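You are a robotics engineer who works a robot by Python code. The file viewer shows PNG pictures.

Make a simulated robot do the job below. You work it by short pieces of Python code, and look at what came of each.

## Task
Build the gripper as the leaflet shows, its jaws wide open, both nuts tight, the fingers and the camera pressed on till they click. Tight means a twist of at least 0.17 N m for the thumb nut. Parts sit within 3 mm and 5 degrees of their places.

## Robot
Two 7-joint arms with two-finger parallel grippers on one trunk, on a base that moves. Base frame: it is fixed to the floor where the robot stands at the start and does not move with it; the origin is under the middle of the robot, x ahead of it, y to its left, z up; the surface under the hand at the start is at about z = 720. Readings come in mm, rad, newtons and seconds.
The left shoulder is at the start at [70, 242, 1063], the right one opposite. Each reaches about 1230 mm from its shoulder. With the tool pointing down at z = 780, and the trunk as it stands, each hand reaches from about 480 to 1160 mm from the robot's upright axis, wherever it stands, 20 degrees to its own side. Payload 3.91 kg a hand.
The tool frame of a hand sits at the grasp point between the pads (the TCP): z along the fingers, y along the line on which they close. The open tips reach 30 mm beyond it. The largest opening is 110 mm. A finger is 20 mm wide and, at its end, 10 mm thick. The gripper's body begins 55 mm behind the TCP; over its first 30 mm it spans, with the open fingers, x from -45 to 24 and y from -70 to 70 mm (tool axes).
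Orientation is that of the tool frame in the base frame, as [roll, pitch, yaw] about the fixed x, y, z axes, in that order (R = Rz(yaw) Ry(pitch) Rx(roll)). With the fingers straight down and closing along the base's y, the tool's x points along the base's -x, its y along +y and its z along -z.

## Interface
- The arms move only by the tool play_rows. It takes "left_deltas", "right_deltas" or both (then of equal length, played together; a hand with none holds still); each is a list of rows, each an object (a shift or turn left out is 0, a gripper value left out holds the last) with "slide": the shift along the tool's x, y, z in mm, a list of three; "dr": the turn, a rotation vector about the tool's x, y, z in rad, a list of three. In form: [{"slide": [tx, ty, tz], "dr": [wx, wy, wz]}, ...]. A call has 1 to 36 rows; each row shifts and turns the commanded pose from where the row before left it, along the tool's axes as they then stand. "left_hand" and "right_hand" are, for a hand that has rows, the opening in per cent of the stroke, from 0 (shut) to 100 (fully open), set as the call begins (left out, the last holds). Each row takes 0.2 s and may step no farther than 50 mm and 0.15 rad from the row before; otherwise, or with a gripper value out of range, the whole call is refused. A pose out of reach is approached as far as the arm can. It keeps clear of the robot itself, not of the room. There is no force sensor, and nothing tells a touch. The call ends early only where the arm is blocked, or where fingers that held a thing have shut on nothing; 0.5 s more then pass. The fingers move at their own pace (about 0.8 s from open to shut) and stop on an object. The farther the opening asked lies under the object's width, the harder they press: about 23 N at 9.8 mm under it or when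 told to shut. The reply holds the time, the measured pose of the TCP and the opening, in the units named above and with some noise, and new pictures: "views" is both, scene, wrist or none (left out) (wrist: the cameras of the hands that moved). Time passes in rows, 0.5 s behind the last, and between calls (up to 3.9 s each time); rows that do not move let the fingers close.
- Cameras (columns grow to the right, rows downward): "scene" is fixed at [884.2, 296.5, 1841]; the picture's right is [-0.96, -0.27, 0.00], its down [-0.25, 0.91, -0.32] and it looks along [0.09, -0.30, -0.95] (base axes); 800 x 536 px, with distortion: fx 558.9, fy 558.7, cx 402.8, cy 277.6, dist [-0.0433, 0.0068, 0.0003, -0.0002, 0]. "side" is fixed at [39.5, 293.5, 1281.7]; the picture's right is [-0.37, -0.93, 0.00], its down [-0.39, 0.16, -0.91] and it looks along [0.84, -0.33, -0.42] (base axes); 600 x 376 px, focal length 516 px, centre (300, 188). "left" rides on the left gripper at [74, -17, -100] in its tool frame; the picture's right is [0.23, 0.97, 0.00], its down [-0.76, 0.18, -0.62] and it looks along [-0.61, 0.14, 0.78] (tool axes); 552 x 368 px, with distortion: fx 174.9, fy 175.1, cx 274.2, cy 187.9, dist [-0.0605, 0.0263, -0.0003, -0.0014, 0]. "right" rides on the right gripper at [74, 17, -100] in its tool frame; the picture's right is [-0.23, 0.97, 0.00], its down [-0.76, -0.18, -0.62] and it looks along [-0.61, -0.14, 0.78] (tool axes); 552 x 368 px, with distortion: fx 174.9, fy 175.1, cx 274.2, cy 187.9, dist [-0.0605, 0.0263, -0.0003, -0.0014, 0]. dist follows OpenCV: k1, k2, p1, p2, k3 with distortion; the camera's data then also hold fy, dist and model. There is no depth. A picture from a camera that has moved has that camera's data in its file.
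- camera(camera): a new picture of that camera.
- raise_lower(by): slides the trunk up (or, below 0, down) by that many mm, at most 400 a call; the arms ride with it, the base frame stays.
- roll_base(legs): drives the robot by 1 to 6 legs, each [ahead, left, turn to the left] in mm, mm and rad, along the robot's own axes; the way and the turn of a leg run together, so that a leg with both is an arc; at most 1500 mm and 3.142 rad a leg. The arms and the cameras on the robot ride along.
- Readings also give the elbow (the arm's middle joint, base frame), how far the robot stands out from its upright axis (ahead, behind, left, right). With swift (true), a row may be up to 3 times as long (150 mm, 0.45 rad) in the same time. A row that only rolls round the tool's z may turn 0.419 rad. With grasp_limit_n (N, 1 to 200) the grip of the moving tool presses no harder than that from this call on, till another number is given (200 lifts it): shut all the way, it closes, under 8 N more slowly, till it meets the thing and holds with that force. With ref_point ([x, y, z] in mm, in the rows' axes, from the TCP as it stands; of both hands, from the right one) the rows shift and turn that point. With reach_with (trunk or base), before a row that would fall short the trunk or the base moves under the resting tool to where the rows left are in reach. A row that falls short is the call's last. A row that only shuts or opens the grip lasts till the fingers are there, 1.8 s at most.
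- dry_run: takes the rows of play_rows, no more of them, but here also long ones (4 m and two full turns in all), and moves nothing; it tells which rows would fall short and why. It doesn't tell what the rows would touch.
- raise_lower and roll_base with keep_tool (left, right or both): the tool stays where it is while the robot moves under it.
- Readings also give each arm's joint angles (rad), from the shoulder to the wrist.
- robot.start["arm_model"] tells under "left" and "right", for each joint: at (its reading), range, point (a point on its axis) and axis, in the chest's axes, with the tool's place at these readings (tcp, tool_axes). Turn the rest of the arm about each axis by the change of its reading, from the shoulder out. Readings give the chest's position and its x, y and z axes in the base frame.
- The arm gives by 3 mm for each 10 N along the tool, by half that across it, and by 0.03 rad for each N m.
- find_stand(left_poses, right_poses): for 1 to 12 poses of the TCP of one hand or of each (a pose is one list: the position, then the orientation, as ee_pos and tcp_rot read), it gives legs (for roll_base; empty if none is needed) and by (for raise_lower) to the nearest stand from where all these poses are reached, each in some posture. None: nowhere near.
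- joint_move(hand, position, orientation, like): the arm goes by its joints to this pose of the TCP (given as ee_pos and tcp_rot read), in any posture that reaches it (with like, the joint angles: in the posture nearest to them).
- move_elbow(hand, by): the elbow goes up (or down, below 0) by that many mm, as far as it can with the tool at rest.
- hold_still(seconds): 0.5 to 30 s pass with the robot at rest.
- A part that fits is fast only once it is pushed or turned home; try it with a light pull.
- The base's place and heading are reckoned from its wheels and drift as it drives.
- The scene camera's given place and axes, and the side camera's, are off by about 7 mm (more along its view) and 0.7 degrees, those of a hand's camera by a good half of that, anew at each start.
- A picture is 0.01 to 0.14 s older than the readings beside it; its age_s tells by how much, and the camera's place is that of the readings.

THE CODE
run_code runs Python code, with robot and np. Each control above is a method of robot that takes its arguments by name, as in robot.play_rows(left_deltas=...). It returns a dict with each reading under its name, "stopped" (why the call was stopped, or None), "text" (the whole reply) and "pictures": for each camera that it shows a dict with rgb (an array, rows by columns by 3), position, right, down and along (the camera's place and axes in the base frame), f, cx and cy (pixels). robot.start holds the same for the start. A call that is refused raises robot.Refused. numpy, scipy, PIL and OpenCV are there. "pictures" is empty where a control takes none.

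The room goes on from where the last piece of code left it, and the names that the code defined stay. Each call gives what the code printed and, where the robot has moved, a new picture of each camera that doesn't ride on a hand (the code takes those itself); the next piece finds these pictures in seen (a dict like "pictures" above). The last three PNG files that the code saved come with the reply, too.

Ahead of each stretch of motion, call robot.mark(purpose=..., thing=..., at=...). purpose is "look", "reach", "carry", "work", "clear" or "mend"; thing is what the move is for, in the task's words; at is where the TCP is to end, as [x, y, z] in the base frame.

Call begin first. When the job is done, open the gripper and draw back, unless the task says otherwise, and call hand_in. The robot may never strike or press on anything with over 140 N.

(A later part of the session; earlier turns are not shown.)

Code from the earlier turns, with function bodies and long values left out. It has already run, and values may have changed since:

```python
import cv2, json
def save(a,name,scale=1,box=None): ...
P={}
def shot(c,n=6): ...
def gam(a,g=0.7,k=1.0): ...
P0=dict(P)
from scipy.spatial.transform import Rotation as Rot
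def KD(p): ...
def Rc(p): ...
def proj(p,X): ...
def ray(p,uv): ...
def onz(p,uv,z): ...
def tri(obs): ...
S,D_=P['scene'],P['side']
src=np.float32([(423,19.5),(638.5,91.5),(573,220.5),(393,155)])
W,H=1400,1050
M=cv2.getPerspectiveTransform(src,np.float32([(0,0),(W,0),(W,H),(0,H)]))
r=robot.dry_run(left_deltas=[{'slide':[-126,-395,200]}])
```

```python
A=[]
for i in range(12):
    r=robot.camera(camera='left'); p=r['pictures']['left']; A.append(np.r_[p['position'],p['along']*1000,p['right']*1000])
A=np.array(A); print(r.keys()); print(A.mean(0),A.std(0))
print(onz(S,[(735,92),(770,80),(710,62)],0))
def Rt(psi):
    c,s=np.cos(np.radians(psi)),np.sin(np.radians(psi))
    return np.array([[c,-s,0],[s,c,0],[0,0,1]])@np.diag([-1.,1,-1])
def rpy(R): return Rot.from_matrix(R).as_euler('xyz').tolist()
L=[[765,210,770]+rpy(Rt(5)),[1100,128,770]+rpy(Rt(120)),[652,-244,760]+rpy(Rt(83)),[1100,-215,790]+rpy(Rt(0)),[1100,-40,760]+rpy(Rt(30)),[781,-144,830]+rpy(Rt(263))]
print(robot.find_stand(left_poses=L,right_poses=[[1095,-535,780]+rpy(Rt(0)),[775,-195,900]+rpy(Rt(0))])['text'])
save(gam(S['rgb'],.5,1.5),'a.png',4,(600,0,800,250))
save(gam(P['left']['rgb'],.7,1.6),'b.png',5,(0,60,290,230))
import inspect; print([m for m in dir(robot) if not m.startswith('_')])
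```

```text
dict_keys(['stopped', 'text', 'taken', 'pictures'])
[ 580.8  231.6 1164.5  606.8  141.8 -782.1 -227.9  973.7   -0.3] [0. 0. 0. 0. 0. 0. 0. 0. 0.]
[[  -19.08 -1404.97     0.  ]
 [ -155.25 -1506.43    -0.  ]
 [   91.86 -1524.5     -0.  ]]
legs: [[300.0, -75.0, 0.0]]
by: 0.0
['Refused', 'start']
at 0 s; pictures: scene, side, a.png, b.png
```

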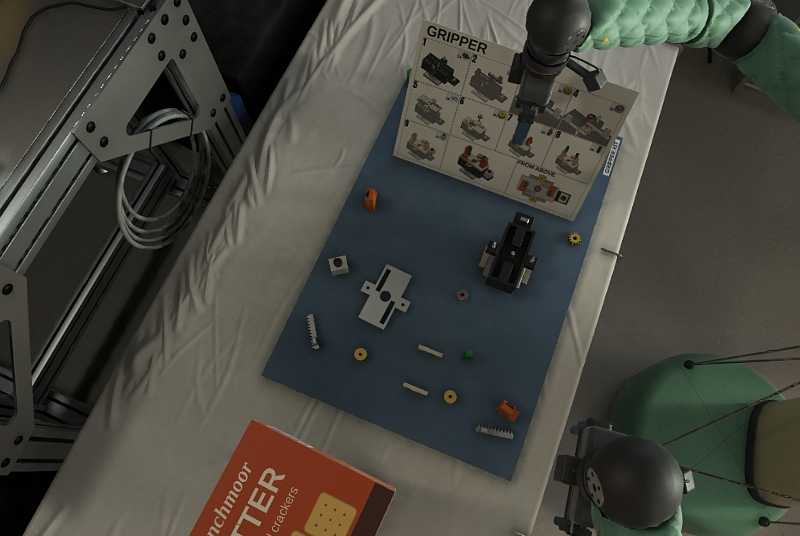

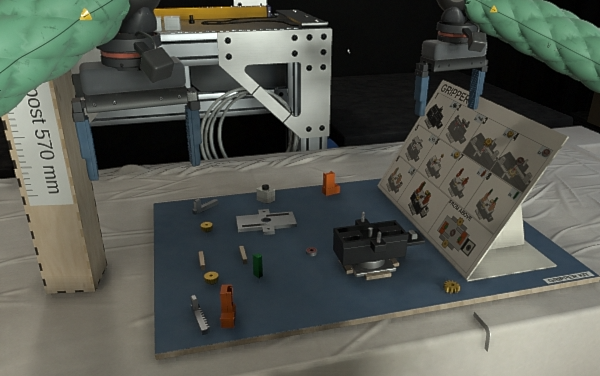

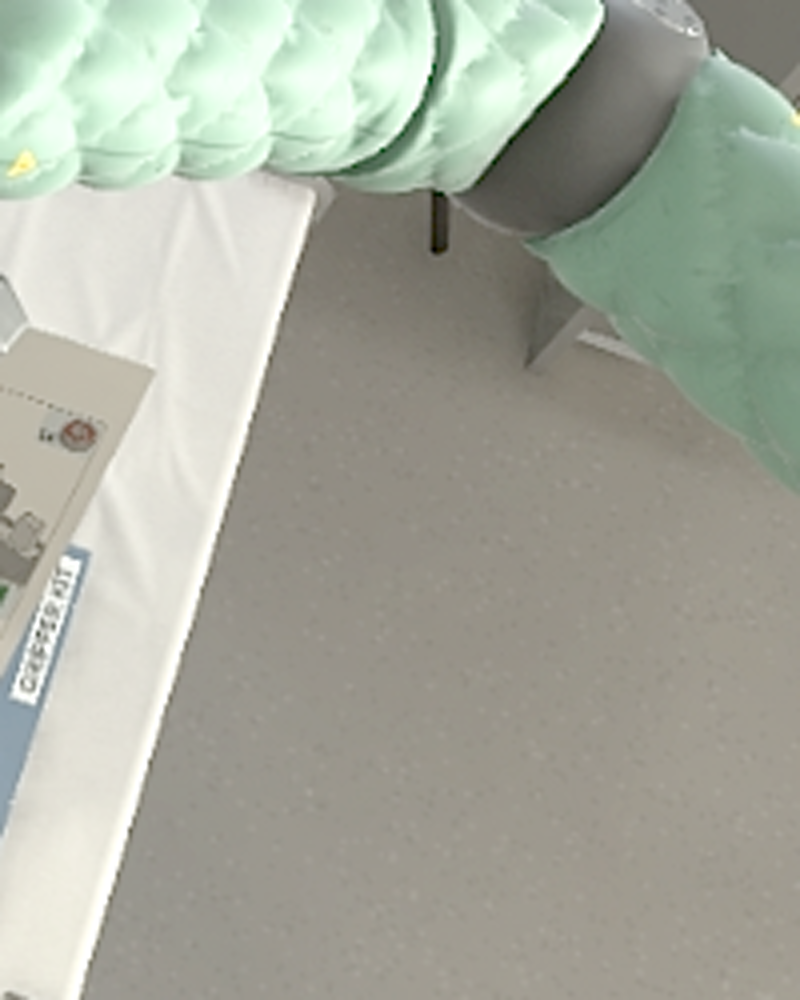

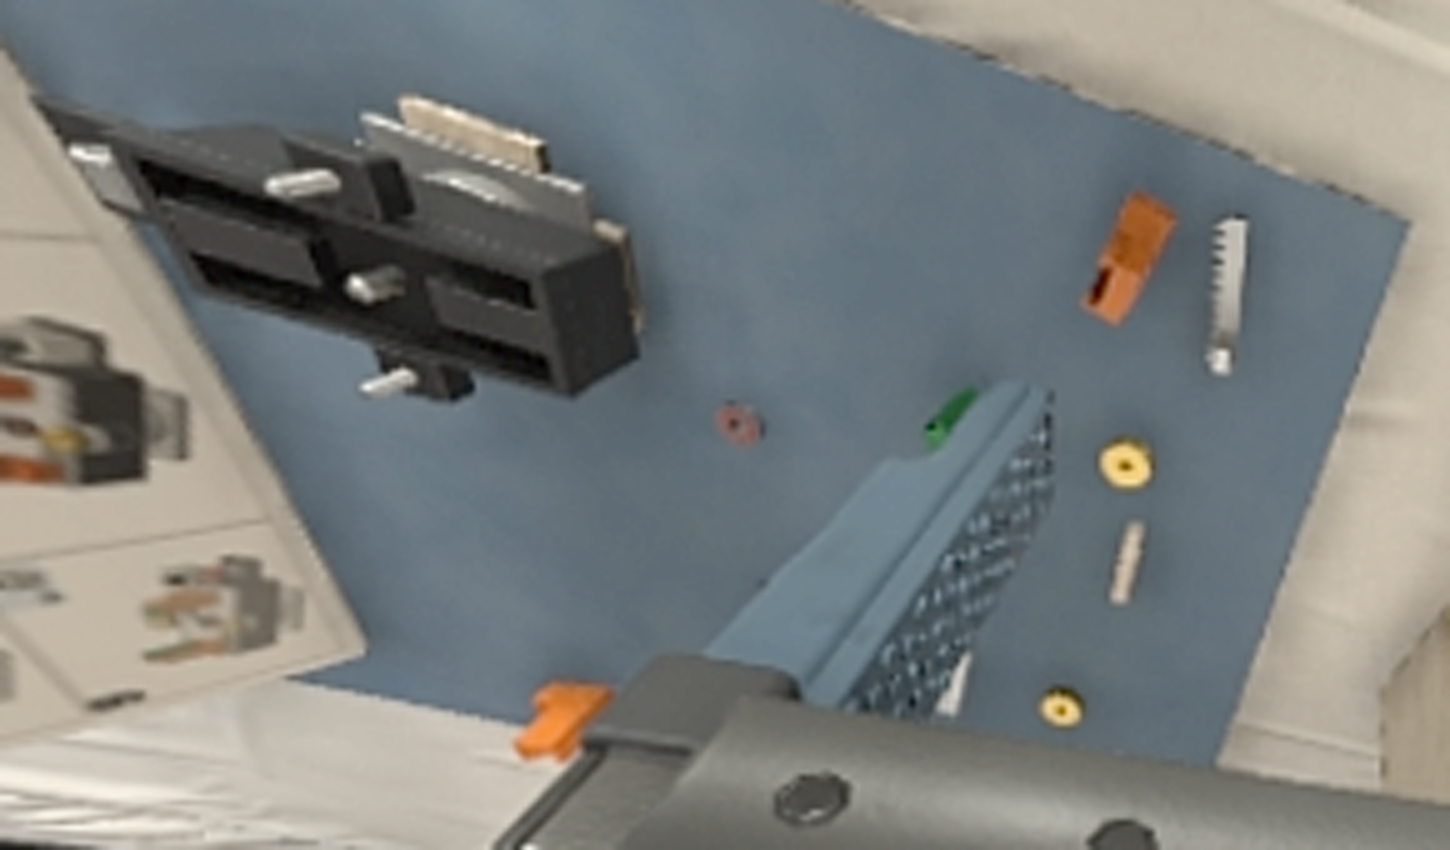

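```python
robot.mark(purpose="reach",thing="first rack (stand from which all parts are in reach)",at=[835,21,1193])
r=robot.raise_lower(by=130); print(r['text'])
r=robot.roll_base(legs=[[180,-230,0]]); print(r['text'])
last=r
P1={c:shot(c,6) for c in ['left','right','scene','side']}
save(gam(P1['left']['rgb'],.7,1.4),'a.png',2.5)
save(gam(P1['right']['rgb'],.7,1.6),'b.png',2.5)
```

```text
time_s: 2.1
left_ee_pos: [655.2, 250.2, 1191.4]
left_tcp_rot: [3.141, -0.002, -3.14]
left_gripper_width: 109.9
left_joint angles: [1.449, 0.901, -1.014, 2.051, -1.424, 2.012, -1.983]
left_elbow: [429.3, 648.0, 1172.2]
right_ee_pos: [826.1, -324.4, 1157.3]
right_tcp_rot: [3.142, -0.001, -3.141]
right_gripper_width: 109.6
right_joint angles: [1.417, 0.819, -1.038, 1.637, -1.662, 1.99, -2.372]
right_elbow: [460.7, -616.2, 1151.4]
trunk travel left (down, up): [-638.0, 302.0]
robot x, y, heading: [-1.5, -2.9, -0.001]
stands out: [894.0, 270.0, 741.0, 714.0]
chest position: [11.9, 0.1, 1193.5]
chest axes: [[0.9999, 0.0, -0.0101], [0.0, 1.0, 0.0001], [0.0101, -0.0001, 0.9999]]
time_s: 5.1
left_ee_pos: [834.2, 24.8, 1192.3]
left_tcp_rot: [3.139, -0.003, -3.136]
left_gripper_width: 109.9
left_joint angles: [1.449, 0.902, -1.012, 2.051, -1.424, 2.012, -1.983]
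left_elbow: [608.4, 420.9, 1170.1]
right_ee_pos: [1008.0, -546.9, 1158.0]
right_tcp_rot: [-3.141, -0.004, -3.136]
right_gripper_width: 109.6
right_joint angles: [1.419, 0.82, -1.038, 1.639, -1.662, 1.991, -2.372]
right_elbow: [644.5, -841.4, 1152.0]
trunk travel left (down, up): [-639.0, 301.0]
robot x, y, heading: [180.7, -227.0, 0.006]
stands out: [894.0, 270.0, 741.0, 714.0]
chest position: [193.6, -228.0, 1194.4]
chest axes: [[0.9999, 0.0048, -0.0102], [-0.0048, 1.0, 0.0004], [0.0103, -0.0004, 0.9999]]
at 5 s; pictures: scene, side, a.png, b.png
```

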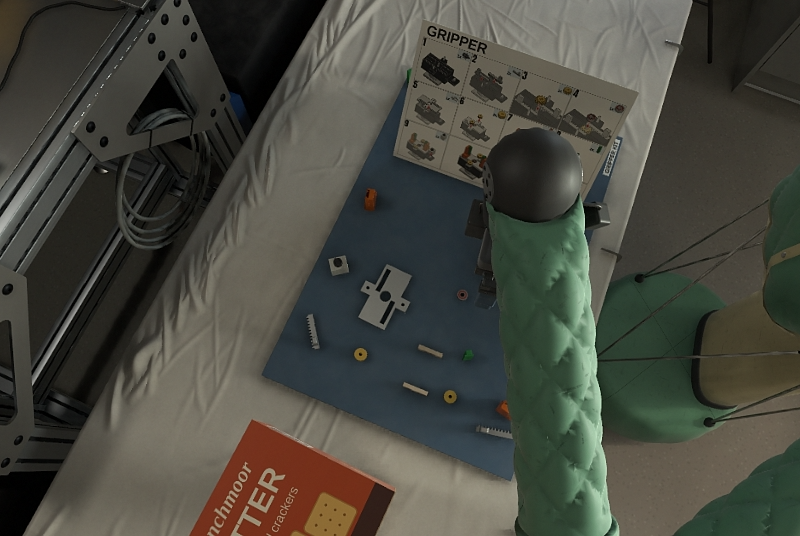

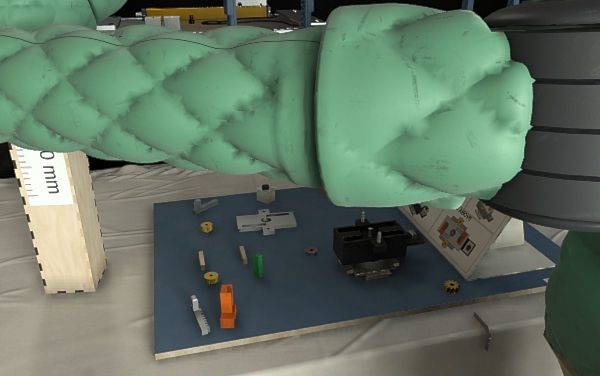

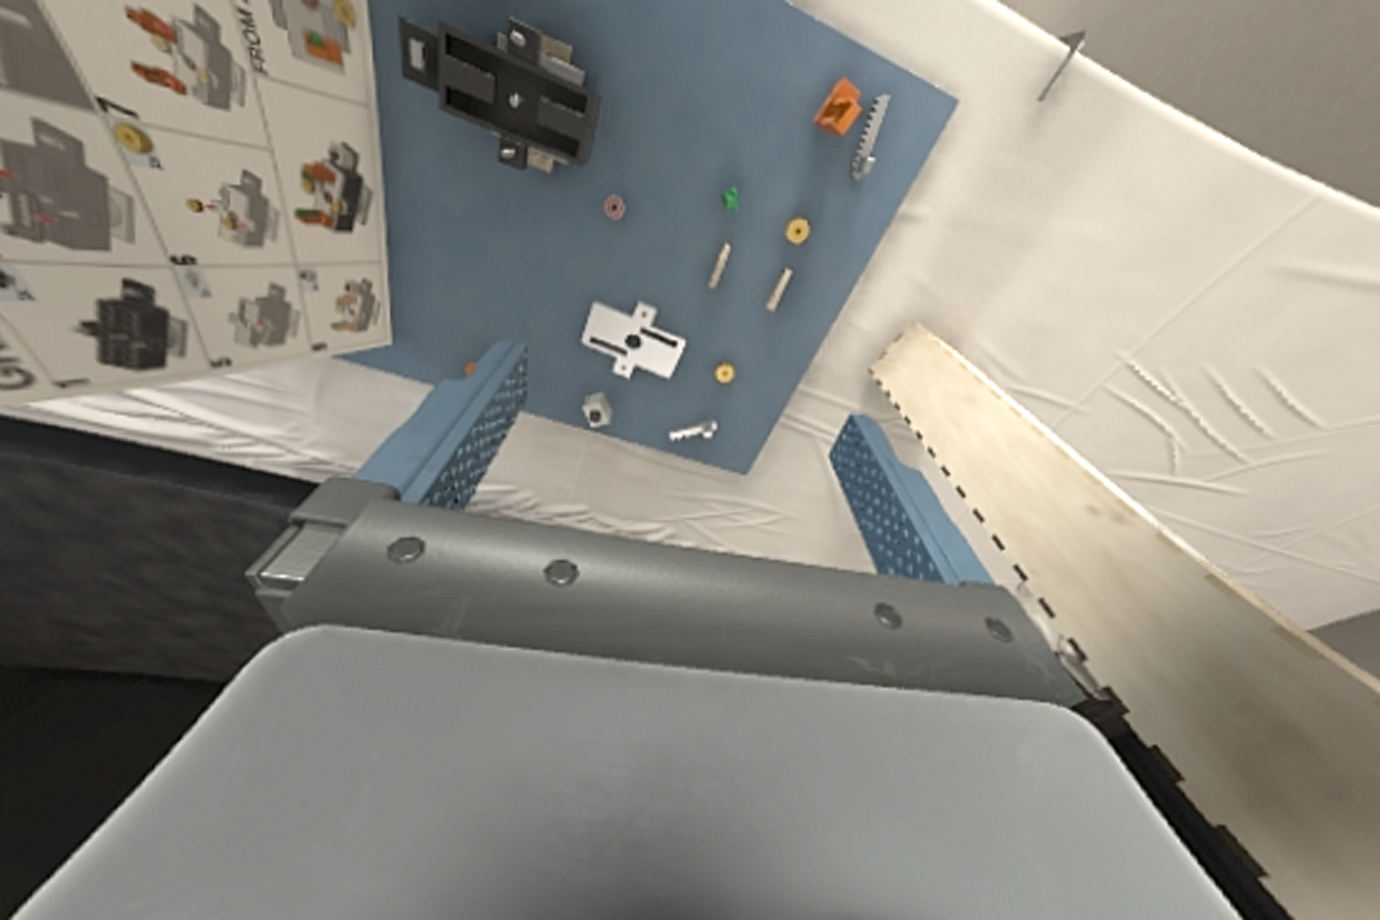

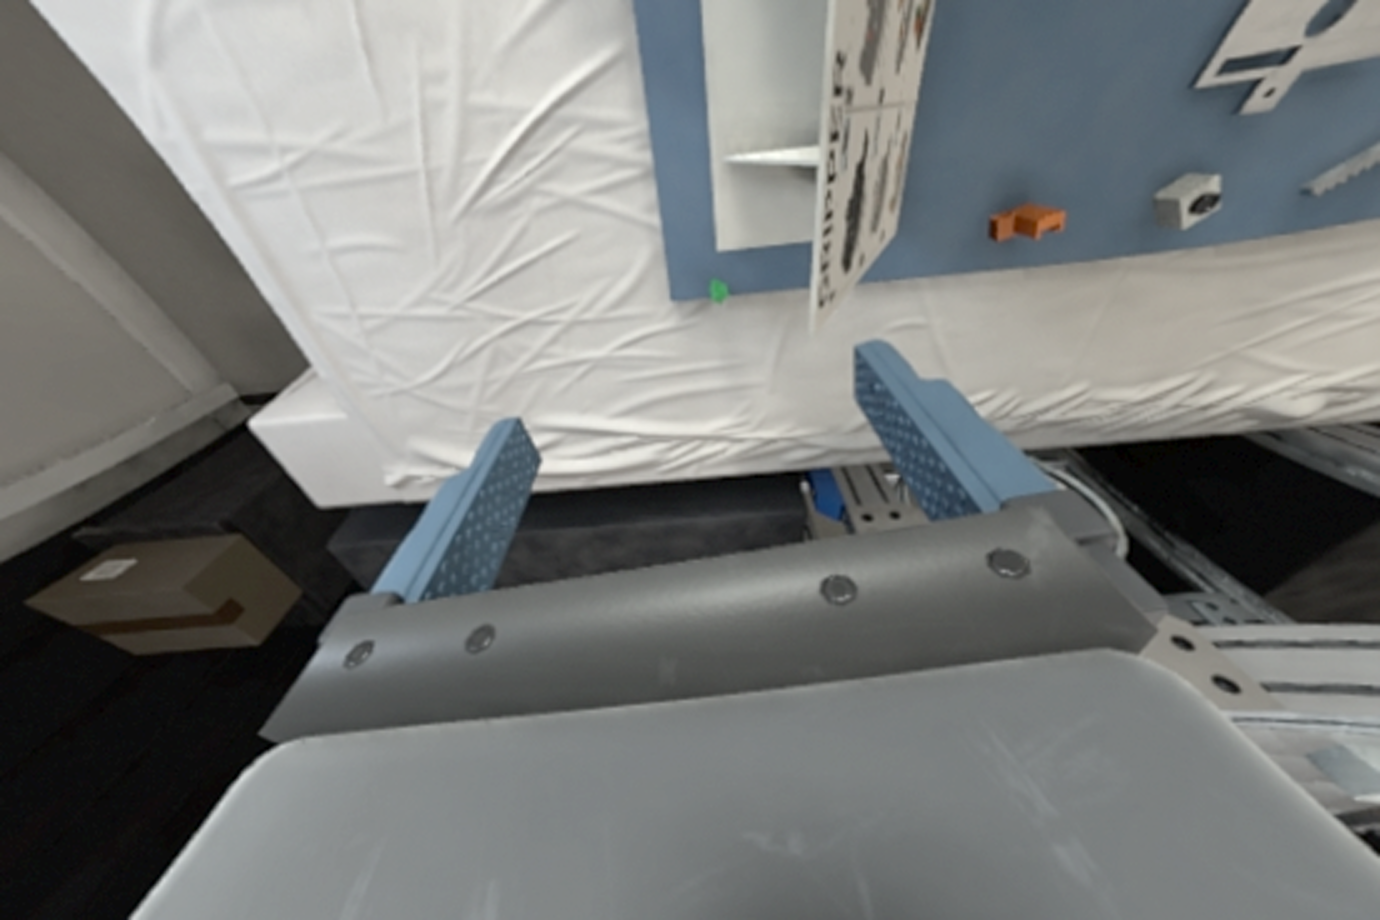

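```python
save(cv2.warpPerspective(gam(P1['scene']['rgb'],.8,1.7),M,(W,H),flags=cv2.INTER_CUBIC)[80:720],'a.png')
def ortho(p,c,z,half,res=0.1,ang=0,g=(.7,1.4),grid=10,half2=None):
    # picture right = direction ang (deg), up = ang+90
    h2=half if half2 is None else half2
    a=np.radians(ang); e1=np.array([np.cos(a),np.sin(a),0]); e2=np.array([-np.sin(a),np.cos(a),0])
    us=np.arange(-half,half,res); vs=np.arange(h2,-h2,-res); U,V=np.meshgrid(us,vs)
    X=np.array([c[0],c[1],z])+U.reshape(-1,1)*e1+V.reshape(-1,1)*e2
    uv=proj(p,X).astype(np.float32)
    im=cv2.remap(p.get('f32',p['rgb']).astype(np.float32),uv[:,0].reshape(U.shape),uv[:,1].reshape(U.shape),cv2.INTER_CUBIC)
    im=gam(im,*g)
    if grid:
        ov=im.copy()
        for t in np.arange(-(half//grid)*grid,half,grid):
            x=int(round((t+half)/res)); cv2.line(ov,(x,0),(x,im.shape[0]),(255,255,0),1)
        for t in np.arange(-(h2//grid)*grid,h2+1e-6,grid):
            y=int(round((h2-t)/res)); cv2.line(ov,(0,y),(im.shape[1],y),(255,255,0),1)
        im=cv2.addWeighted(im,.7,ov,.3,0)
        for t in np.arange(-(half//grid)*grid,half,grid):
            cv2.putText(im,'%g'%t,(int((t+half)/res)+2,12),0,.4,(255,255,0),1)
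        for t in np.arange(-(h2//grid)*grid,h2,grid):
            cv2.putText(im,'%g'%t,(2,int((h2-t)/res)-2),0,.4,(255,255,0),1)
    return im
def zoom(p,box,s,g=(.7,1.4),step=10,pts=None,lines=None):
    x0,y0,x1,y1=[int(v) for v in box]
    U,V=np.meshgrid(x0+np.arange((x1-x0)*s)/s,y0+np.arange((y1-y0)*s)/s)
    im=gam(cv2.remap(p.get('f32',p['rgb']).astype(np.float32),U.astype(np.float32),V.astype(np.float32),cv2.INTER_CUBIC),*g)
    for t in range(-(-x0//step)*step,x1,step):
        cv2.line(im,((t-x0)*s,0),((t-x0)*s,6),(255,255,0),1); cv2.putText(im,str(t),((t-x0)*s-10,18),0,.38,(255,255,0),1)
    for t in range(-(-y0//step)*step,y1,step):
        cv2.line(im,(0,(t-y0)*s),(6,(t-y0)*s),(255,255,0),1); cv2.putText(im,str(t),(8,(t-y0)*s+4),0,.38,(255,255,0),1)
    f=lambda q:(int(round((q[0]-x0)*s*16)),int(round((q[1]-y0)*s*16)))
    if pts is not None:
        for q in pts: cv2.circle(im,f(q),32,(255,0,255),-1,cv2.LINE_AA,4)
    if lines is not None:
        for ln in lines:
            col=(255,0,0)
            if isinstance(ln,tuple): ln,col=ln
            q=proj(p,ln)
            for i in range(len(q)-1):
                if np.abs(q[i:i+2]).max()<3000: cv2.line(im,f(q[i]),f(q[i+1]),col,1,cv2.LINE_AA,4)
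    return im
save(np.hstack([zoom(S,(465,390,535,450),10),zoom(D_,(180,278,250,338),10)]),'b.png')
save(np.hstack([ortho(S,(735,195),735,55,.16),ortho(P1['left'],(735,195),735,55,.16)]),'c.png')
```

```text
at 5 s; pictures: a.png, b.png, c.png
```

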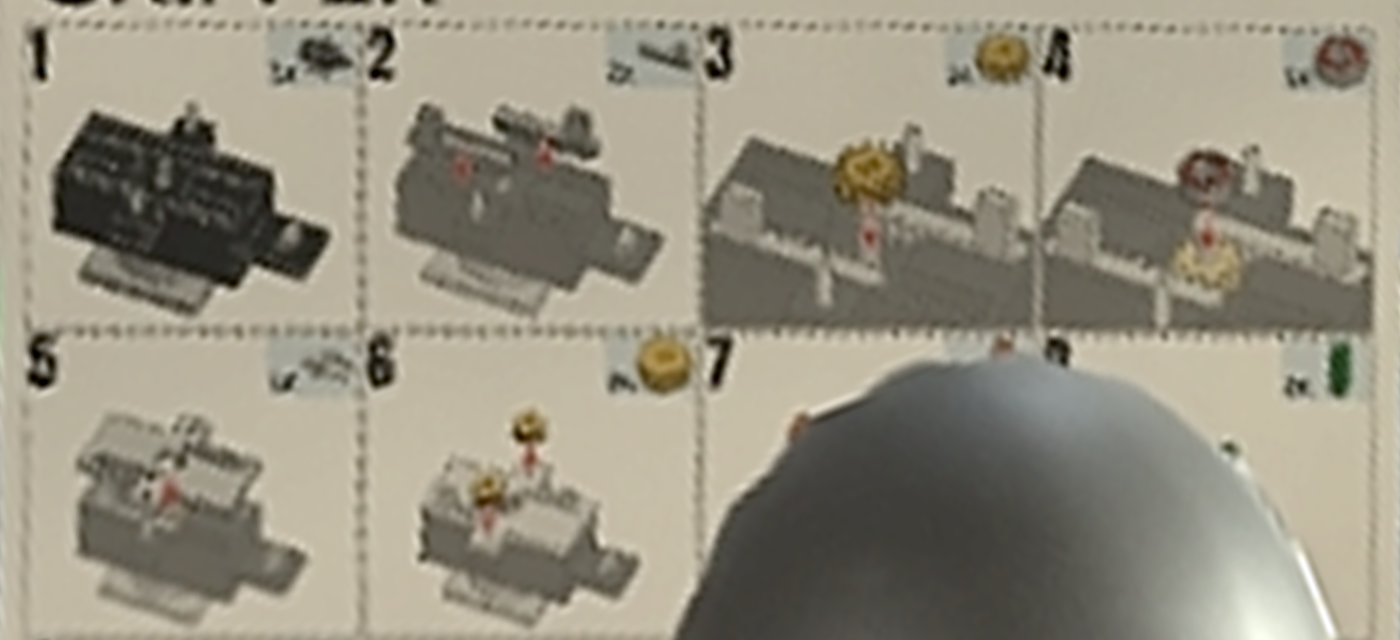

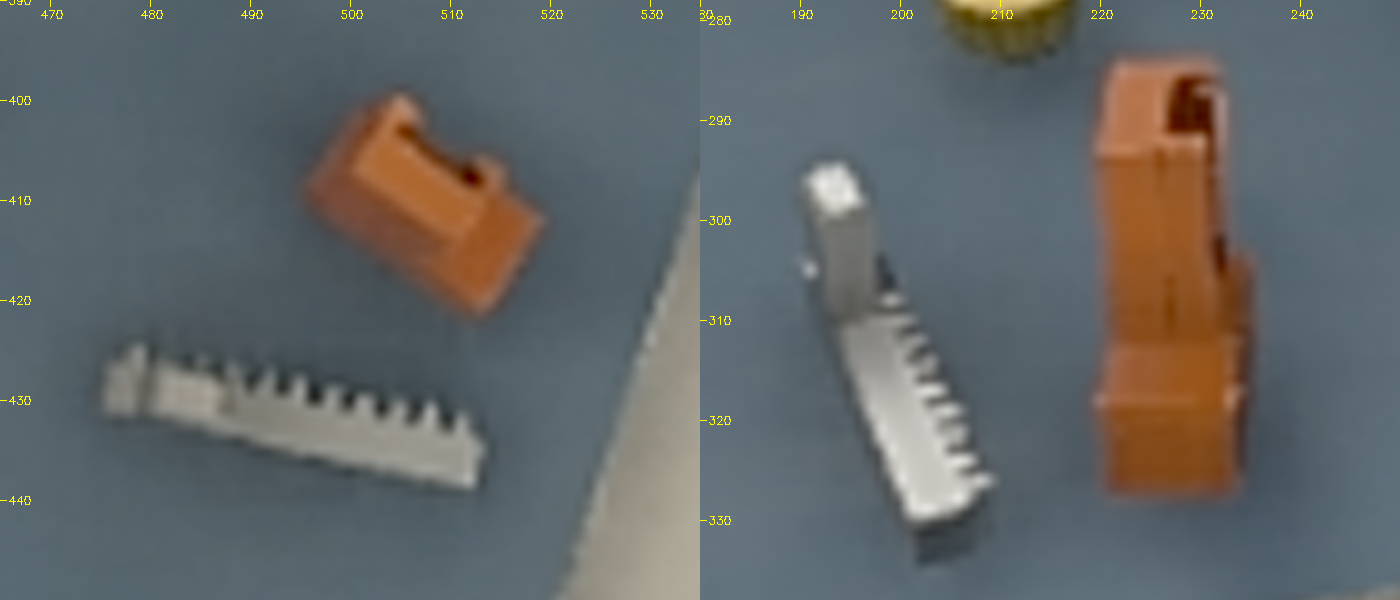

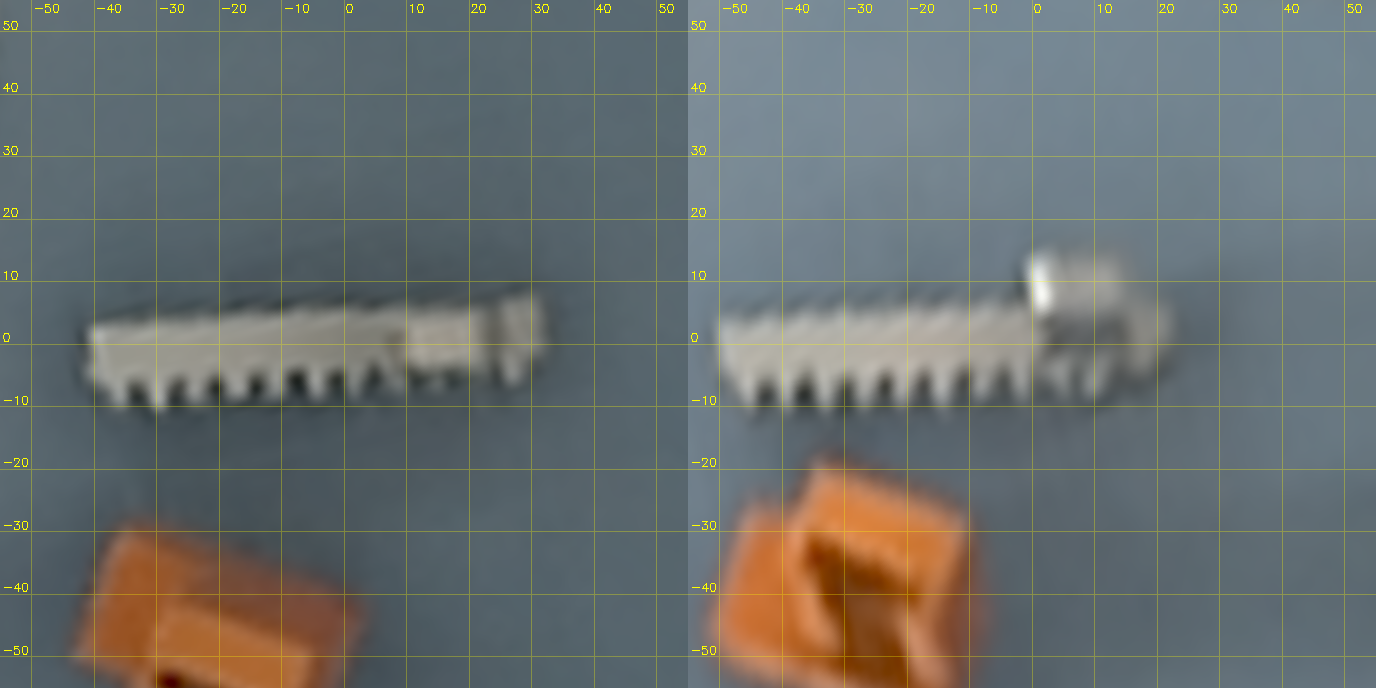

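```python
from scipy.interpolate import PchipInterpolator
def meas(r,h): return np.array(r[h+'_ee_pos'],float),Rot.from_euler('xyz',r[h+'_tcp_rot']).as_matrix()
def psi_of(R,near=90):
    a=np.degrees(np.arctan2(R[1,1],R[0,1]))-90; return (a-near+180)%360-180+near
def tilt_of(R): # base-frame rotvec (deg) that takes Rt(psi) to R
    return np.degrees(Rot.from_matrix(R@Rt(psi_of(R)).T).as_rotvec())[:2]
def Rof(w): return Rot.from_rotvec(np.radians([w[4],w[5],0])).as_matrix()@Rt(w[3])
def wof(p,R,near=90): return np.r_[p,psi_of(R,near),tilt_of(R)]
cmd={h:wof(*meas(last,h),0) for h in ('left','right')}
LOG=[]
def plan(h,wps,v=40,w=0.135,blend=2,nmin=2):
    Wp=[cmd[h]]+[np.r_[q,np.zeros(6-len(q))] for q in wps]; Wp=np.array(Wp,float)
    vs=v if hasattr(v,'__len__') else [v]*len(wps)
    d=np.diff(Wp,axis=0)
    T=np.array([max(np.linalg.norm(e[:3])/vv,np.radians(np.linalg.norm(e[3:]))/w,1e-3) for e,vv in zip(d,vs)])
    t=np.r_[0,np.cumsum(T)]; n=max(int(np.ceil(t[-1])),max(1,nmin-blend)); t=t*n/t[-1]
    out=[]
    for k in range(1,n+blend+1):
        ts=np.linspace(k-blend,k,21) if blend else np.array([k])
        out.append([np.interp(ts,t,Wp[:,j]).mean() for j in range(6)])
    return np.array(out)
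def rows_of(h,path):
    rows=[]; a=cmd[h]
    for b in path:
        Ra,Rb=Rof(a),Rof(b)
        rows.append({'slide':(Ra.T@(b[:3]-a[:3])).tolist(),'dr':Rot.from_matrix(Ra.T@Rb).as_rotvec().tolist()}); a=b
    return rows
def report(h,r):
    m=wof(*meas(r,h),cmd[h][3])
    print('t',r['time_s'],h,'meas',m,'err',m-cmd[h],'w',r[h+'_gripper_width'],'stop',r['stopped'])
    print('   q',r[h+'_joint angles'],'elbow',r[h+'_elbow'],'chest',r['chest position']); return m
def play(h,path,op=None,dry=False,quiet=False,**kw):
    global last
    rows=rows_of(h,path)
    if dry: 
        t=robot.dry_run(**{h+'_deltas':rows})['text']; print(len(rows),t); return t
    a={h+'_deltas':rows}
    if op is not None: a[h+'_hand']=float(op)/1.1
    r=robot.play_rows(**a,**kw); last=r; cmd[h]=np.array(path[-1],float)
    m=wof(*meas(r,h),cmd[h][3]) if quiet else report(h,r)
    if r['stopped']: print(r['text'])
    LOG.append((h,cmd[h].copy(),m,r)); return m
def go(h,wps,op=None,v=40,w=0.135,blend=2,dry=False,nmin=2,**kw): return play(h,plan(h,wps,v,w,blend,nmin),op,dry,**kw)
def grip(h,op,**kw): return play(h,np.array([cmd[h]]),op,**kw)
V={}
def snap(name,h='left',n=5):
    p=shot(h,n); p['tool']=meas(last,h); p['cmd']=cmd[h].copy(); p['w']=last[h+'_gripper_width']; p['h']=h; p['q']=last[h+'_joint angles']; V[name]=p; return p
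EX0={}
for h in ('left','right'):
    p=snap(h+'1',h); t,R=p['tool']; EX0[h]=(R.T@(p['position']-t),R.T@Rc(p)); print(h,EX0[h][0],np.round(EX0[h][1].T,4).tolist())
    p=P0[h]; t,R=meas(robot.start,h); print(R.T@(p['position']-t),np.round((R.T@Rc(p)).T,4).tolist())
wp=[[750,190,920,3.5],[745,197,850,3.5]]
if 'every row' in go('left',wp,dry=True):
    robot.mark(purpose="reach",thing="first rack",at=[745,197,772])
    go('left',wp,op=32)
    p=snap('a1'); save(zoom(p,(0,0,552,270),3,step=20),'a.png')
```

```text
left [  72.2   -16.64 -100.13] [[0.2258, 0.9742, 0.0008], [-0.7621, 0.1772, -0.6227], [-0.6068, 0.14, 0.7824]]
[  74.23  -19.12 -101.34] [[0.2263, 0.9741, 0.0011], [-0.7612, 0.1775, -0.6238], [-0.6078, 0.1404, 0.7816]]
right [ 74.    16.55 -98.71] [[-0.2275, 0.9738, -0.0003], [-0.7617, -0.1782, -0.6229], [-0.6066, -0.1415, 0.7823]]
[ 74.89  18.1  -98.43] [[-0.2268, 0.9739, 0.0005], [-0.7616, -0.177, -0.6234], [-0.607, -0.1418, 0.7819]]
12 every row is in reach
t 8.7 left meas [742.9  198.1  851.4    3.41  -0.02  -0.17] err [-2.1   1.1   1.4  -0.09 -0.02 -0.17] w 32.0 stop None
   q [1.131, 1.368, -1.414, 2.201, -1.812, 1.395, -2.239] elbow [381.5, 540.4, 1137.6] chest [190.0, -225.4, 1194.6]
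at 9 s; pictures: scene, side, a.png
```

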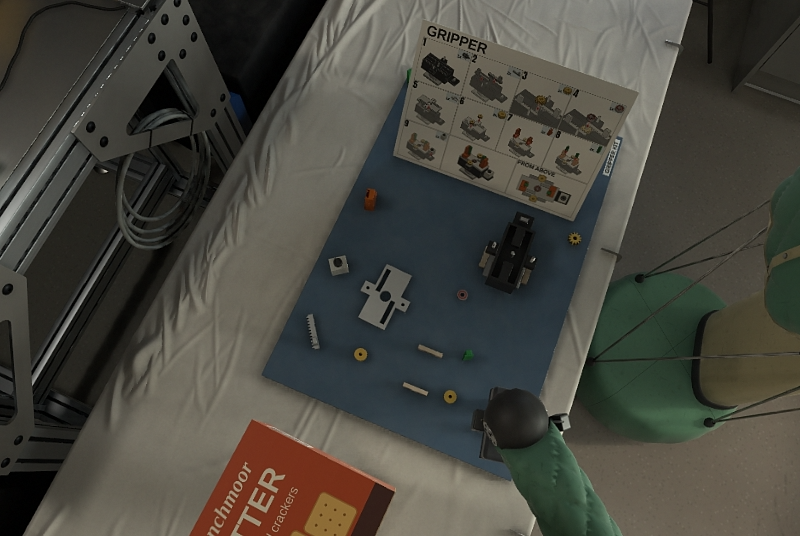

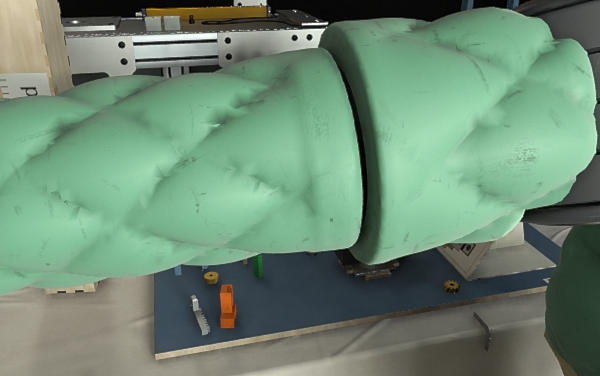

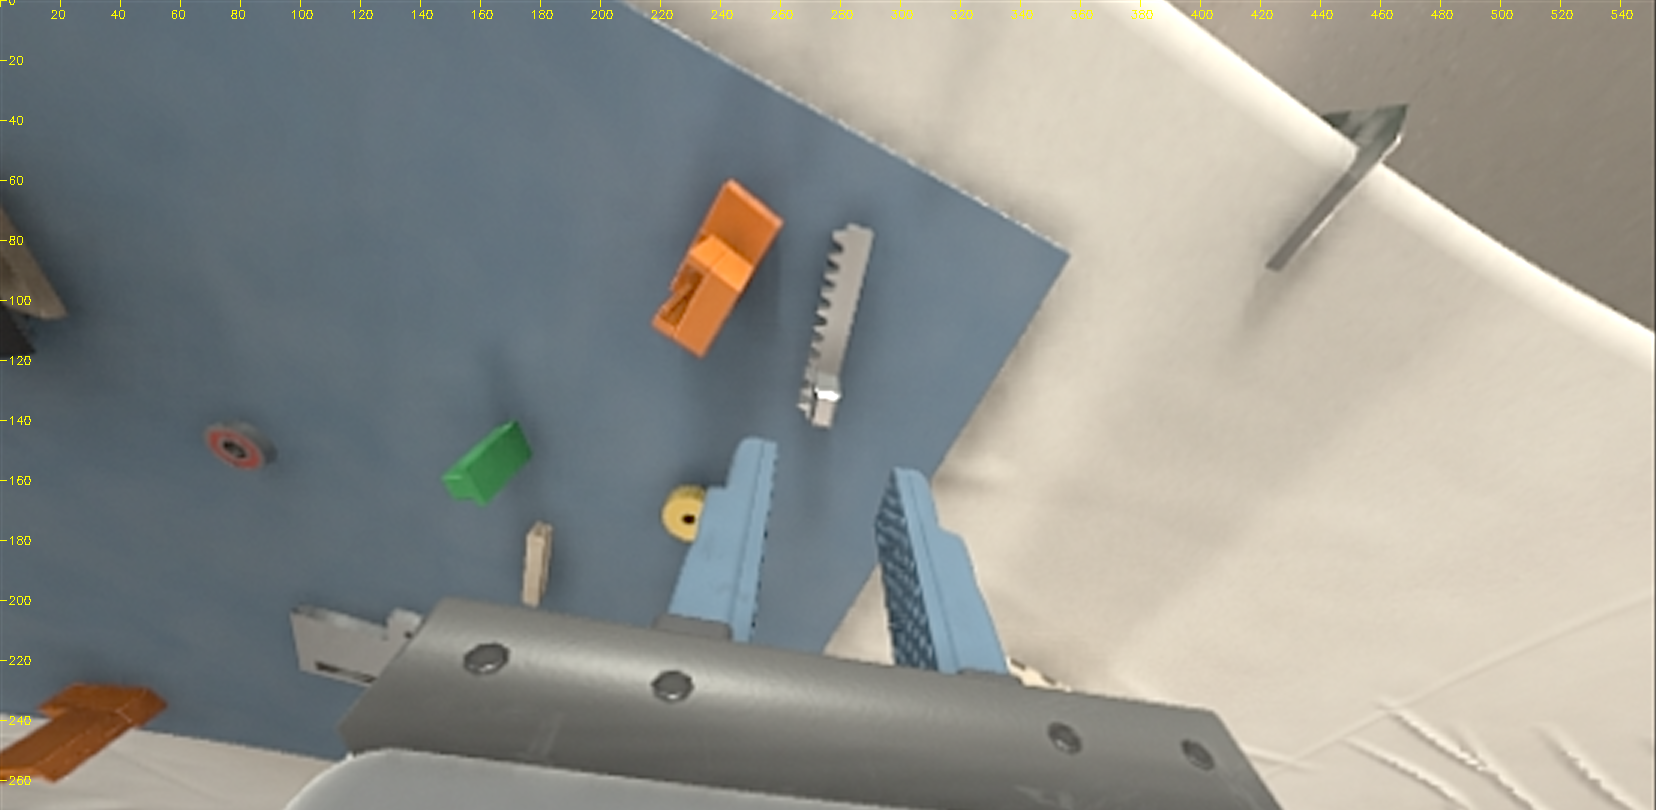

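```python
def toolcam(p,ex=None):
    ex=ex or EX[p['h']]; q=dict(p); q['position']=ex[0]; q['right'],q['down'],q['along']=ex[1].T; return q
def orth(R): u,s,v=np.linalg.svd(R); return u@v
EX0={'left':(np.array([74,-17.2,-99.7]),orth(np.array([[.2266,.974,0],[-.7617,.1772,-.6232],[-.607,.1412,.782]]).T)),
     'right':(np.array([74,17.2,-99.7]),orth(np.array([[-.2266,.974,0],[-.7617,-.1772,-.6232],[-.607,-.1412,.782]]).T))}
EX=dict(EX0)
def fing(w):
    L=[]
    for s in (-1,1):
        y=s*w/2; L.append(np.array([[10,y,-50],[10,y,30],[-10,y,30],[-10,y,-50.]])); L.append(np.array([[10,y,30],[10,y+s*10,30],[10,y+s*10,0]]))
    return L
a=toolcam(V['left1']); b=toolcam(V['a1']); P0['left']['h']='left'; a0=toolcam(P0['left'])
save(np.hstack([zoom(a,(140,125,220,215),9,lines=fing(109.9)),zoom(a,(320,155,400,245),9,lines=fing(109.9))]),'a.png')
save(zoom(b,(215,135,345,235),10,lines=fing(32)),'b.png')
```

```text
at 9 s; pictures: a.png, b.png
```

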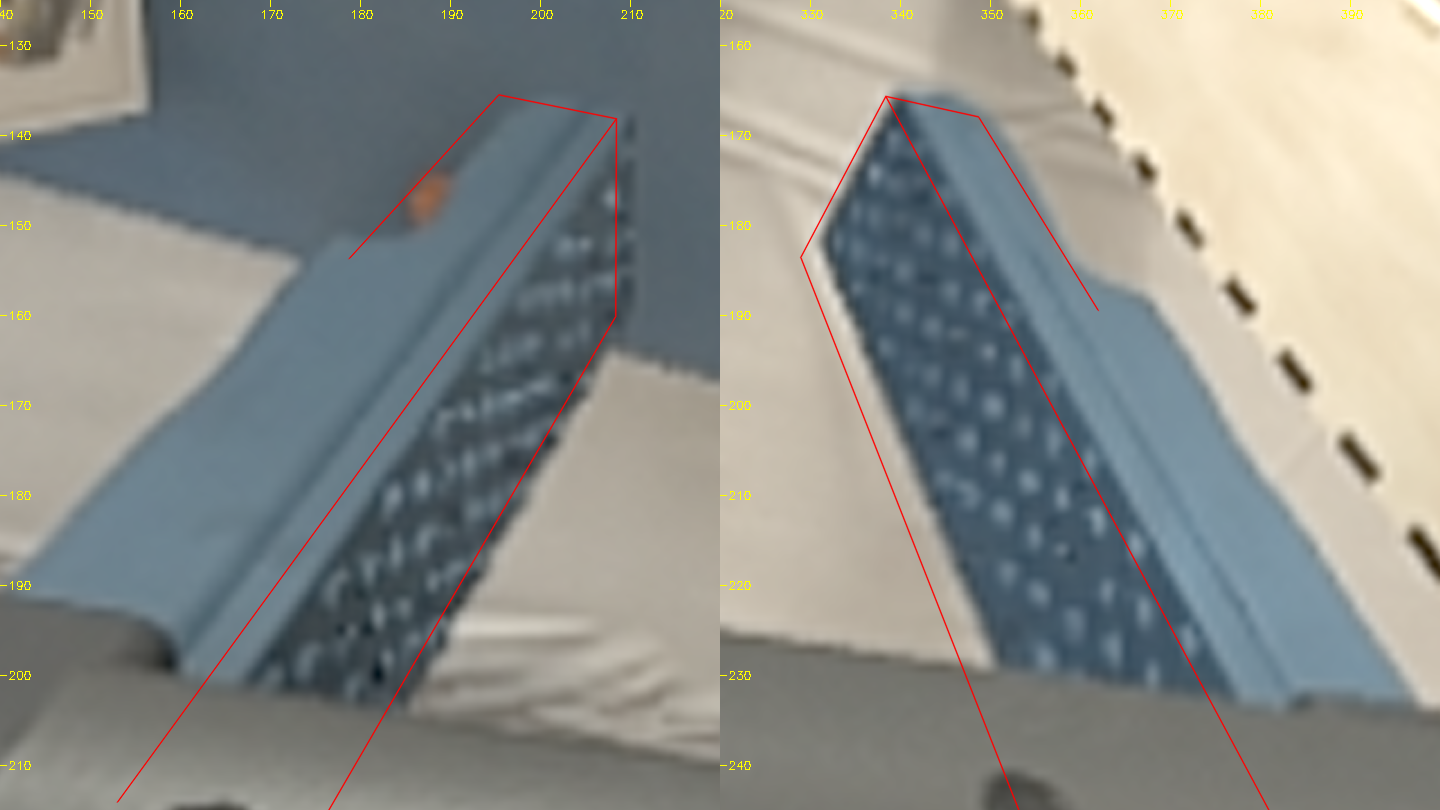

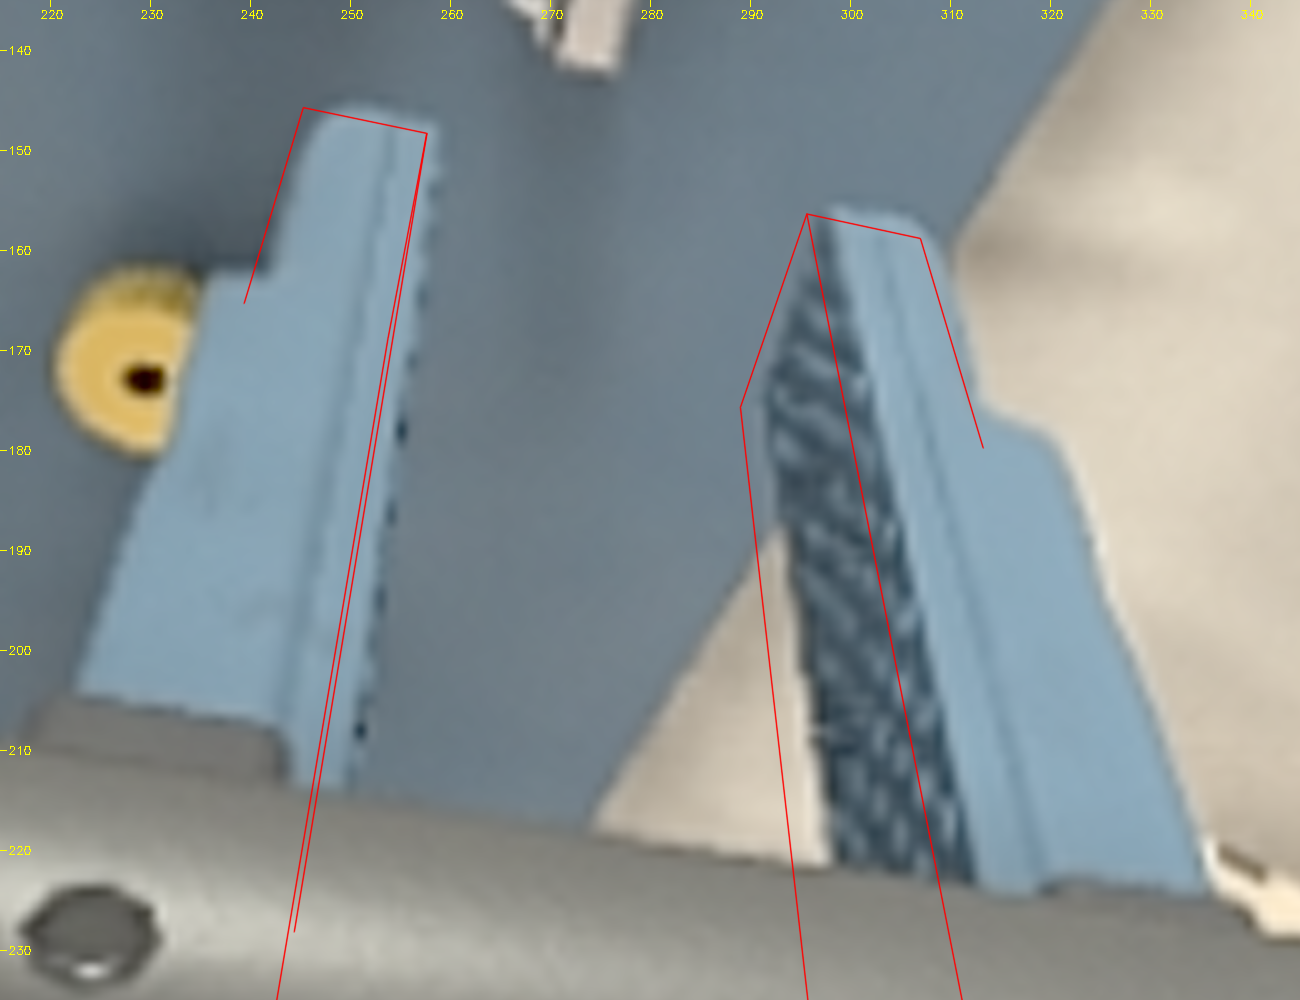

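```python
V['S']=S; V['D']=D_
def crops(items,r=12,s=10,ncol=6,g=(.7,1.4)):
    ims=[]
    for it in items:
        p,c,label=it[:3]; x0,y0=int(round(c[0]))-r,int(round(c[1]))-r
        im=zoom(p,(x0,y0,x0+2*r,y0+2*r),s,g=g,step=5,pts=[c]); cv2.putText(im,label,(40,2*r*s-6),0,.45,(0,255,255),1); ims.append(im)
    while len(ims)%ncol: ims.append(ims[0]*0)
    return np.vstack([np.hstack(ims[i:i+ncol]) for i in range(0,len(ims),ncol)])
OBS={'S':{'bearing':(462,294.3),'nutA':(360,354),'nutB':(450,396.3),'mc1':(511,479),'mc2':(263,374),'tailA':(512.5,439),'postA':(484,429.2),'ch1':(402.5,304.3),'ch2':(367.5,287.3),'shaft':(512.5,253)},
 'D':{'bearing':(311.3,249.7),'nutA':(206.5,224.3),'nutB':(211,275),'mc1':(156,353),'mc2':(153,203),'tailA':(201,330.5),'postA':(193.3,296.6),'ch1':(268,228.5),'ch2':(263.7,211),'shaft':(370,228)},
 'left1':{'bearing':(245.6,82.5),'nutA':(289.7,149),'nutB':(318.8,92.2),'mc1':(383,39.5),'mc2':(299,189.3),'tailA':(356,38),'postA':(347.3,66),'ch1':(257.5,125),'ch2':(249.3,146.7),'shaft':(205.5,39.7)},
 'a1':{'bearing':(78,149.5),'nutB':(229.4,173),'mc1':(356.7,85),'tailA':(291,76.7),'postA':(274.6,137),'ch1':(136.3,211.3)}}
it=[(V[v],c,v+' '+n) for v in OBS for n,c in OBS[v].items()]
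save(crops(it[:20],r=9,s=14,ncol=5),'a.png'); save(crops(it[20:],r=9,s=14,ncol=5),'b.png')
save(zoom(V['a1'],(205,50,305,150),12),'c.png')
```

```text
at 9 s; pictures: a.png, b.png, c.png
```

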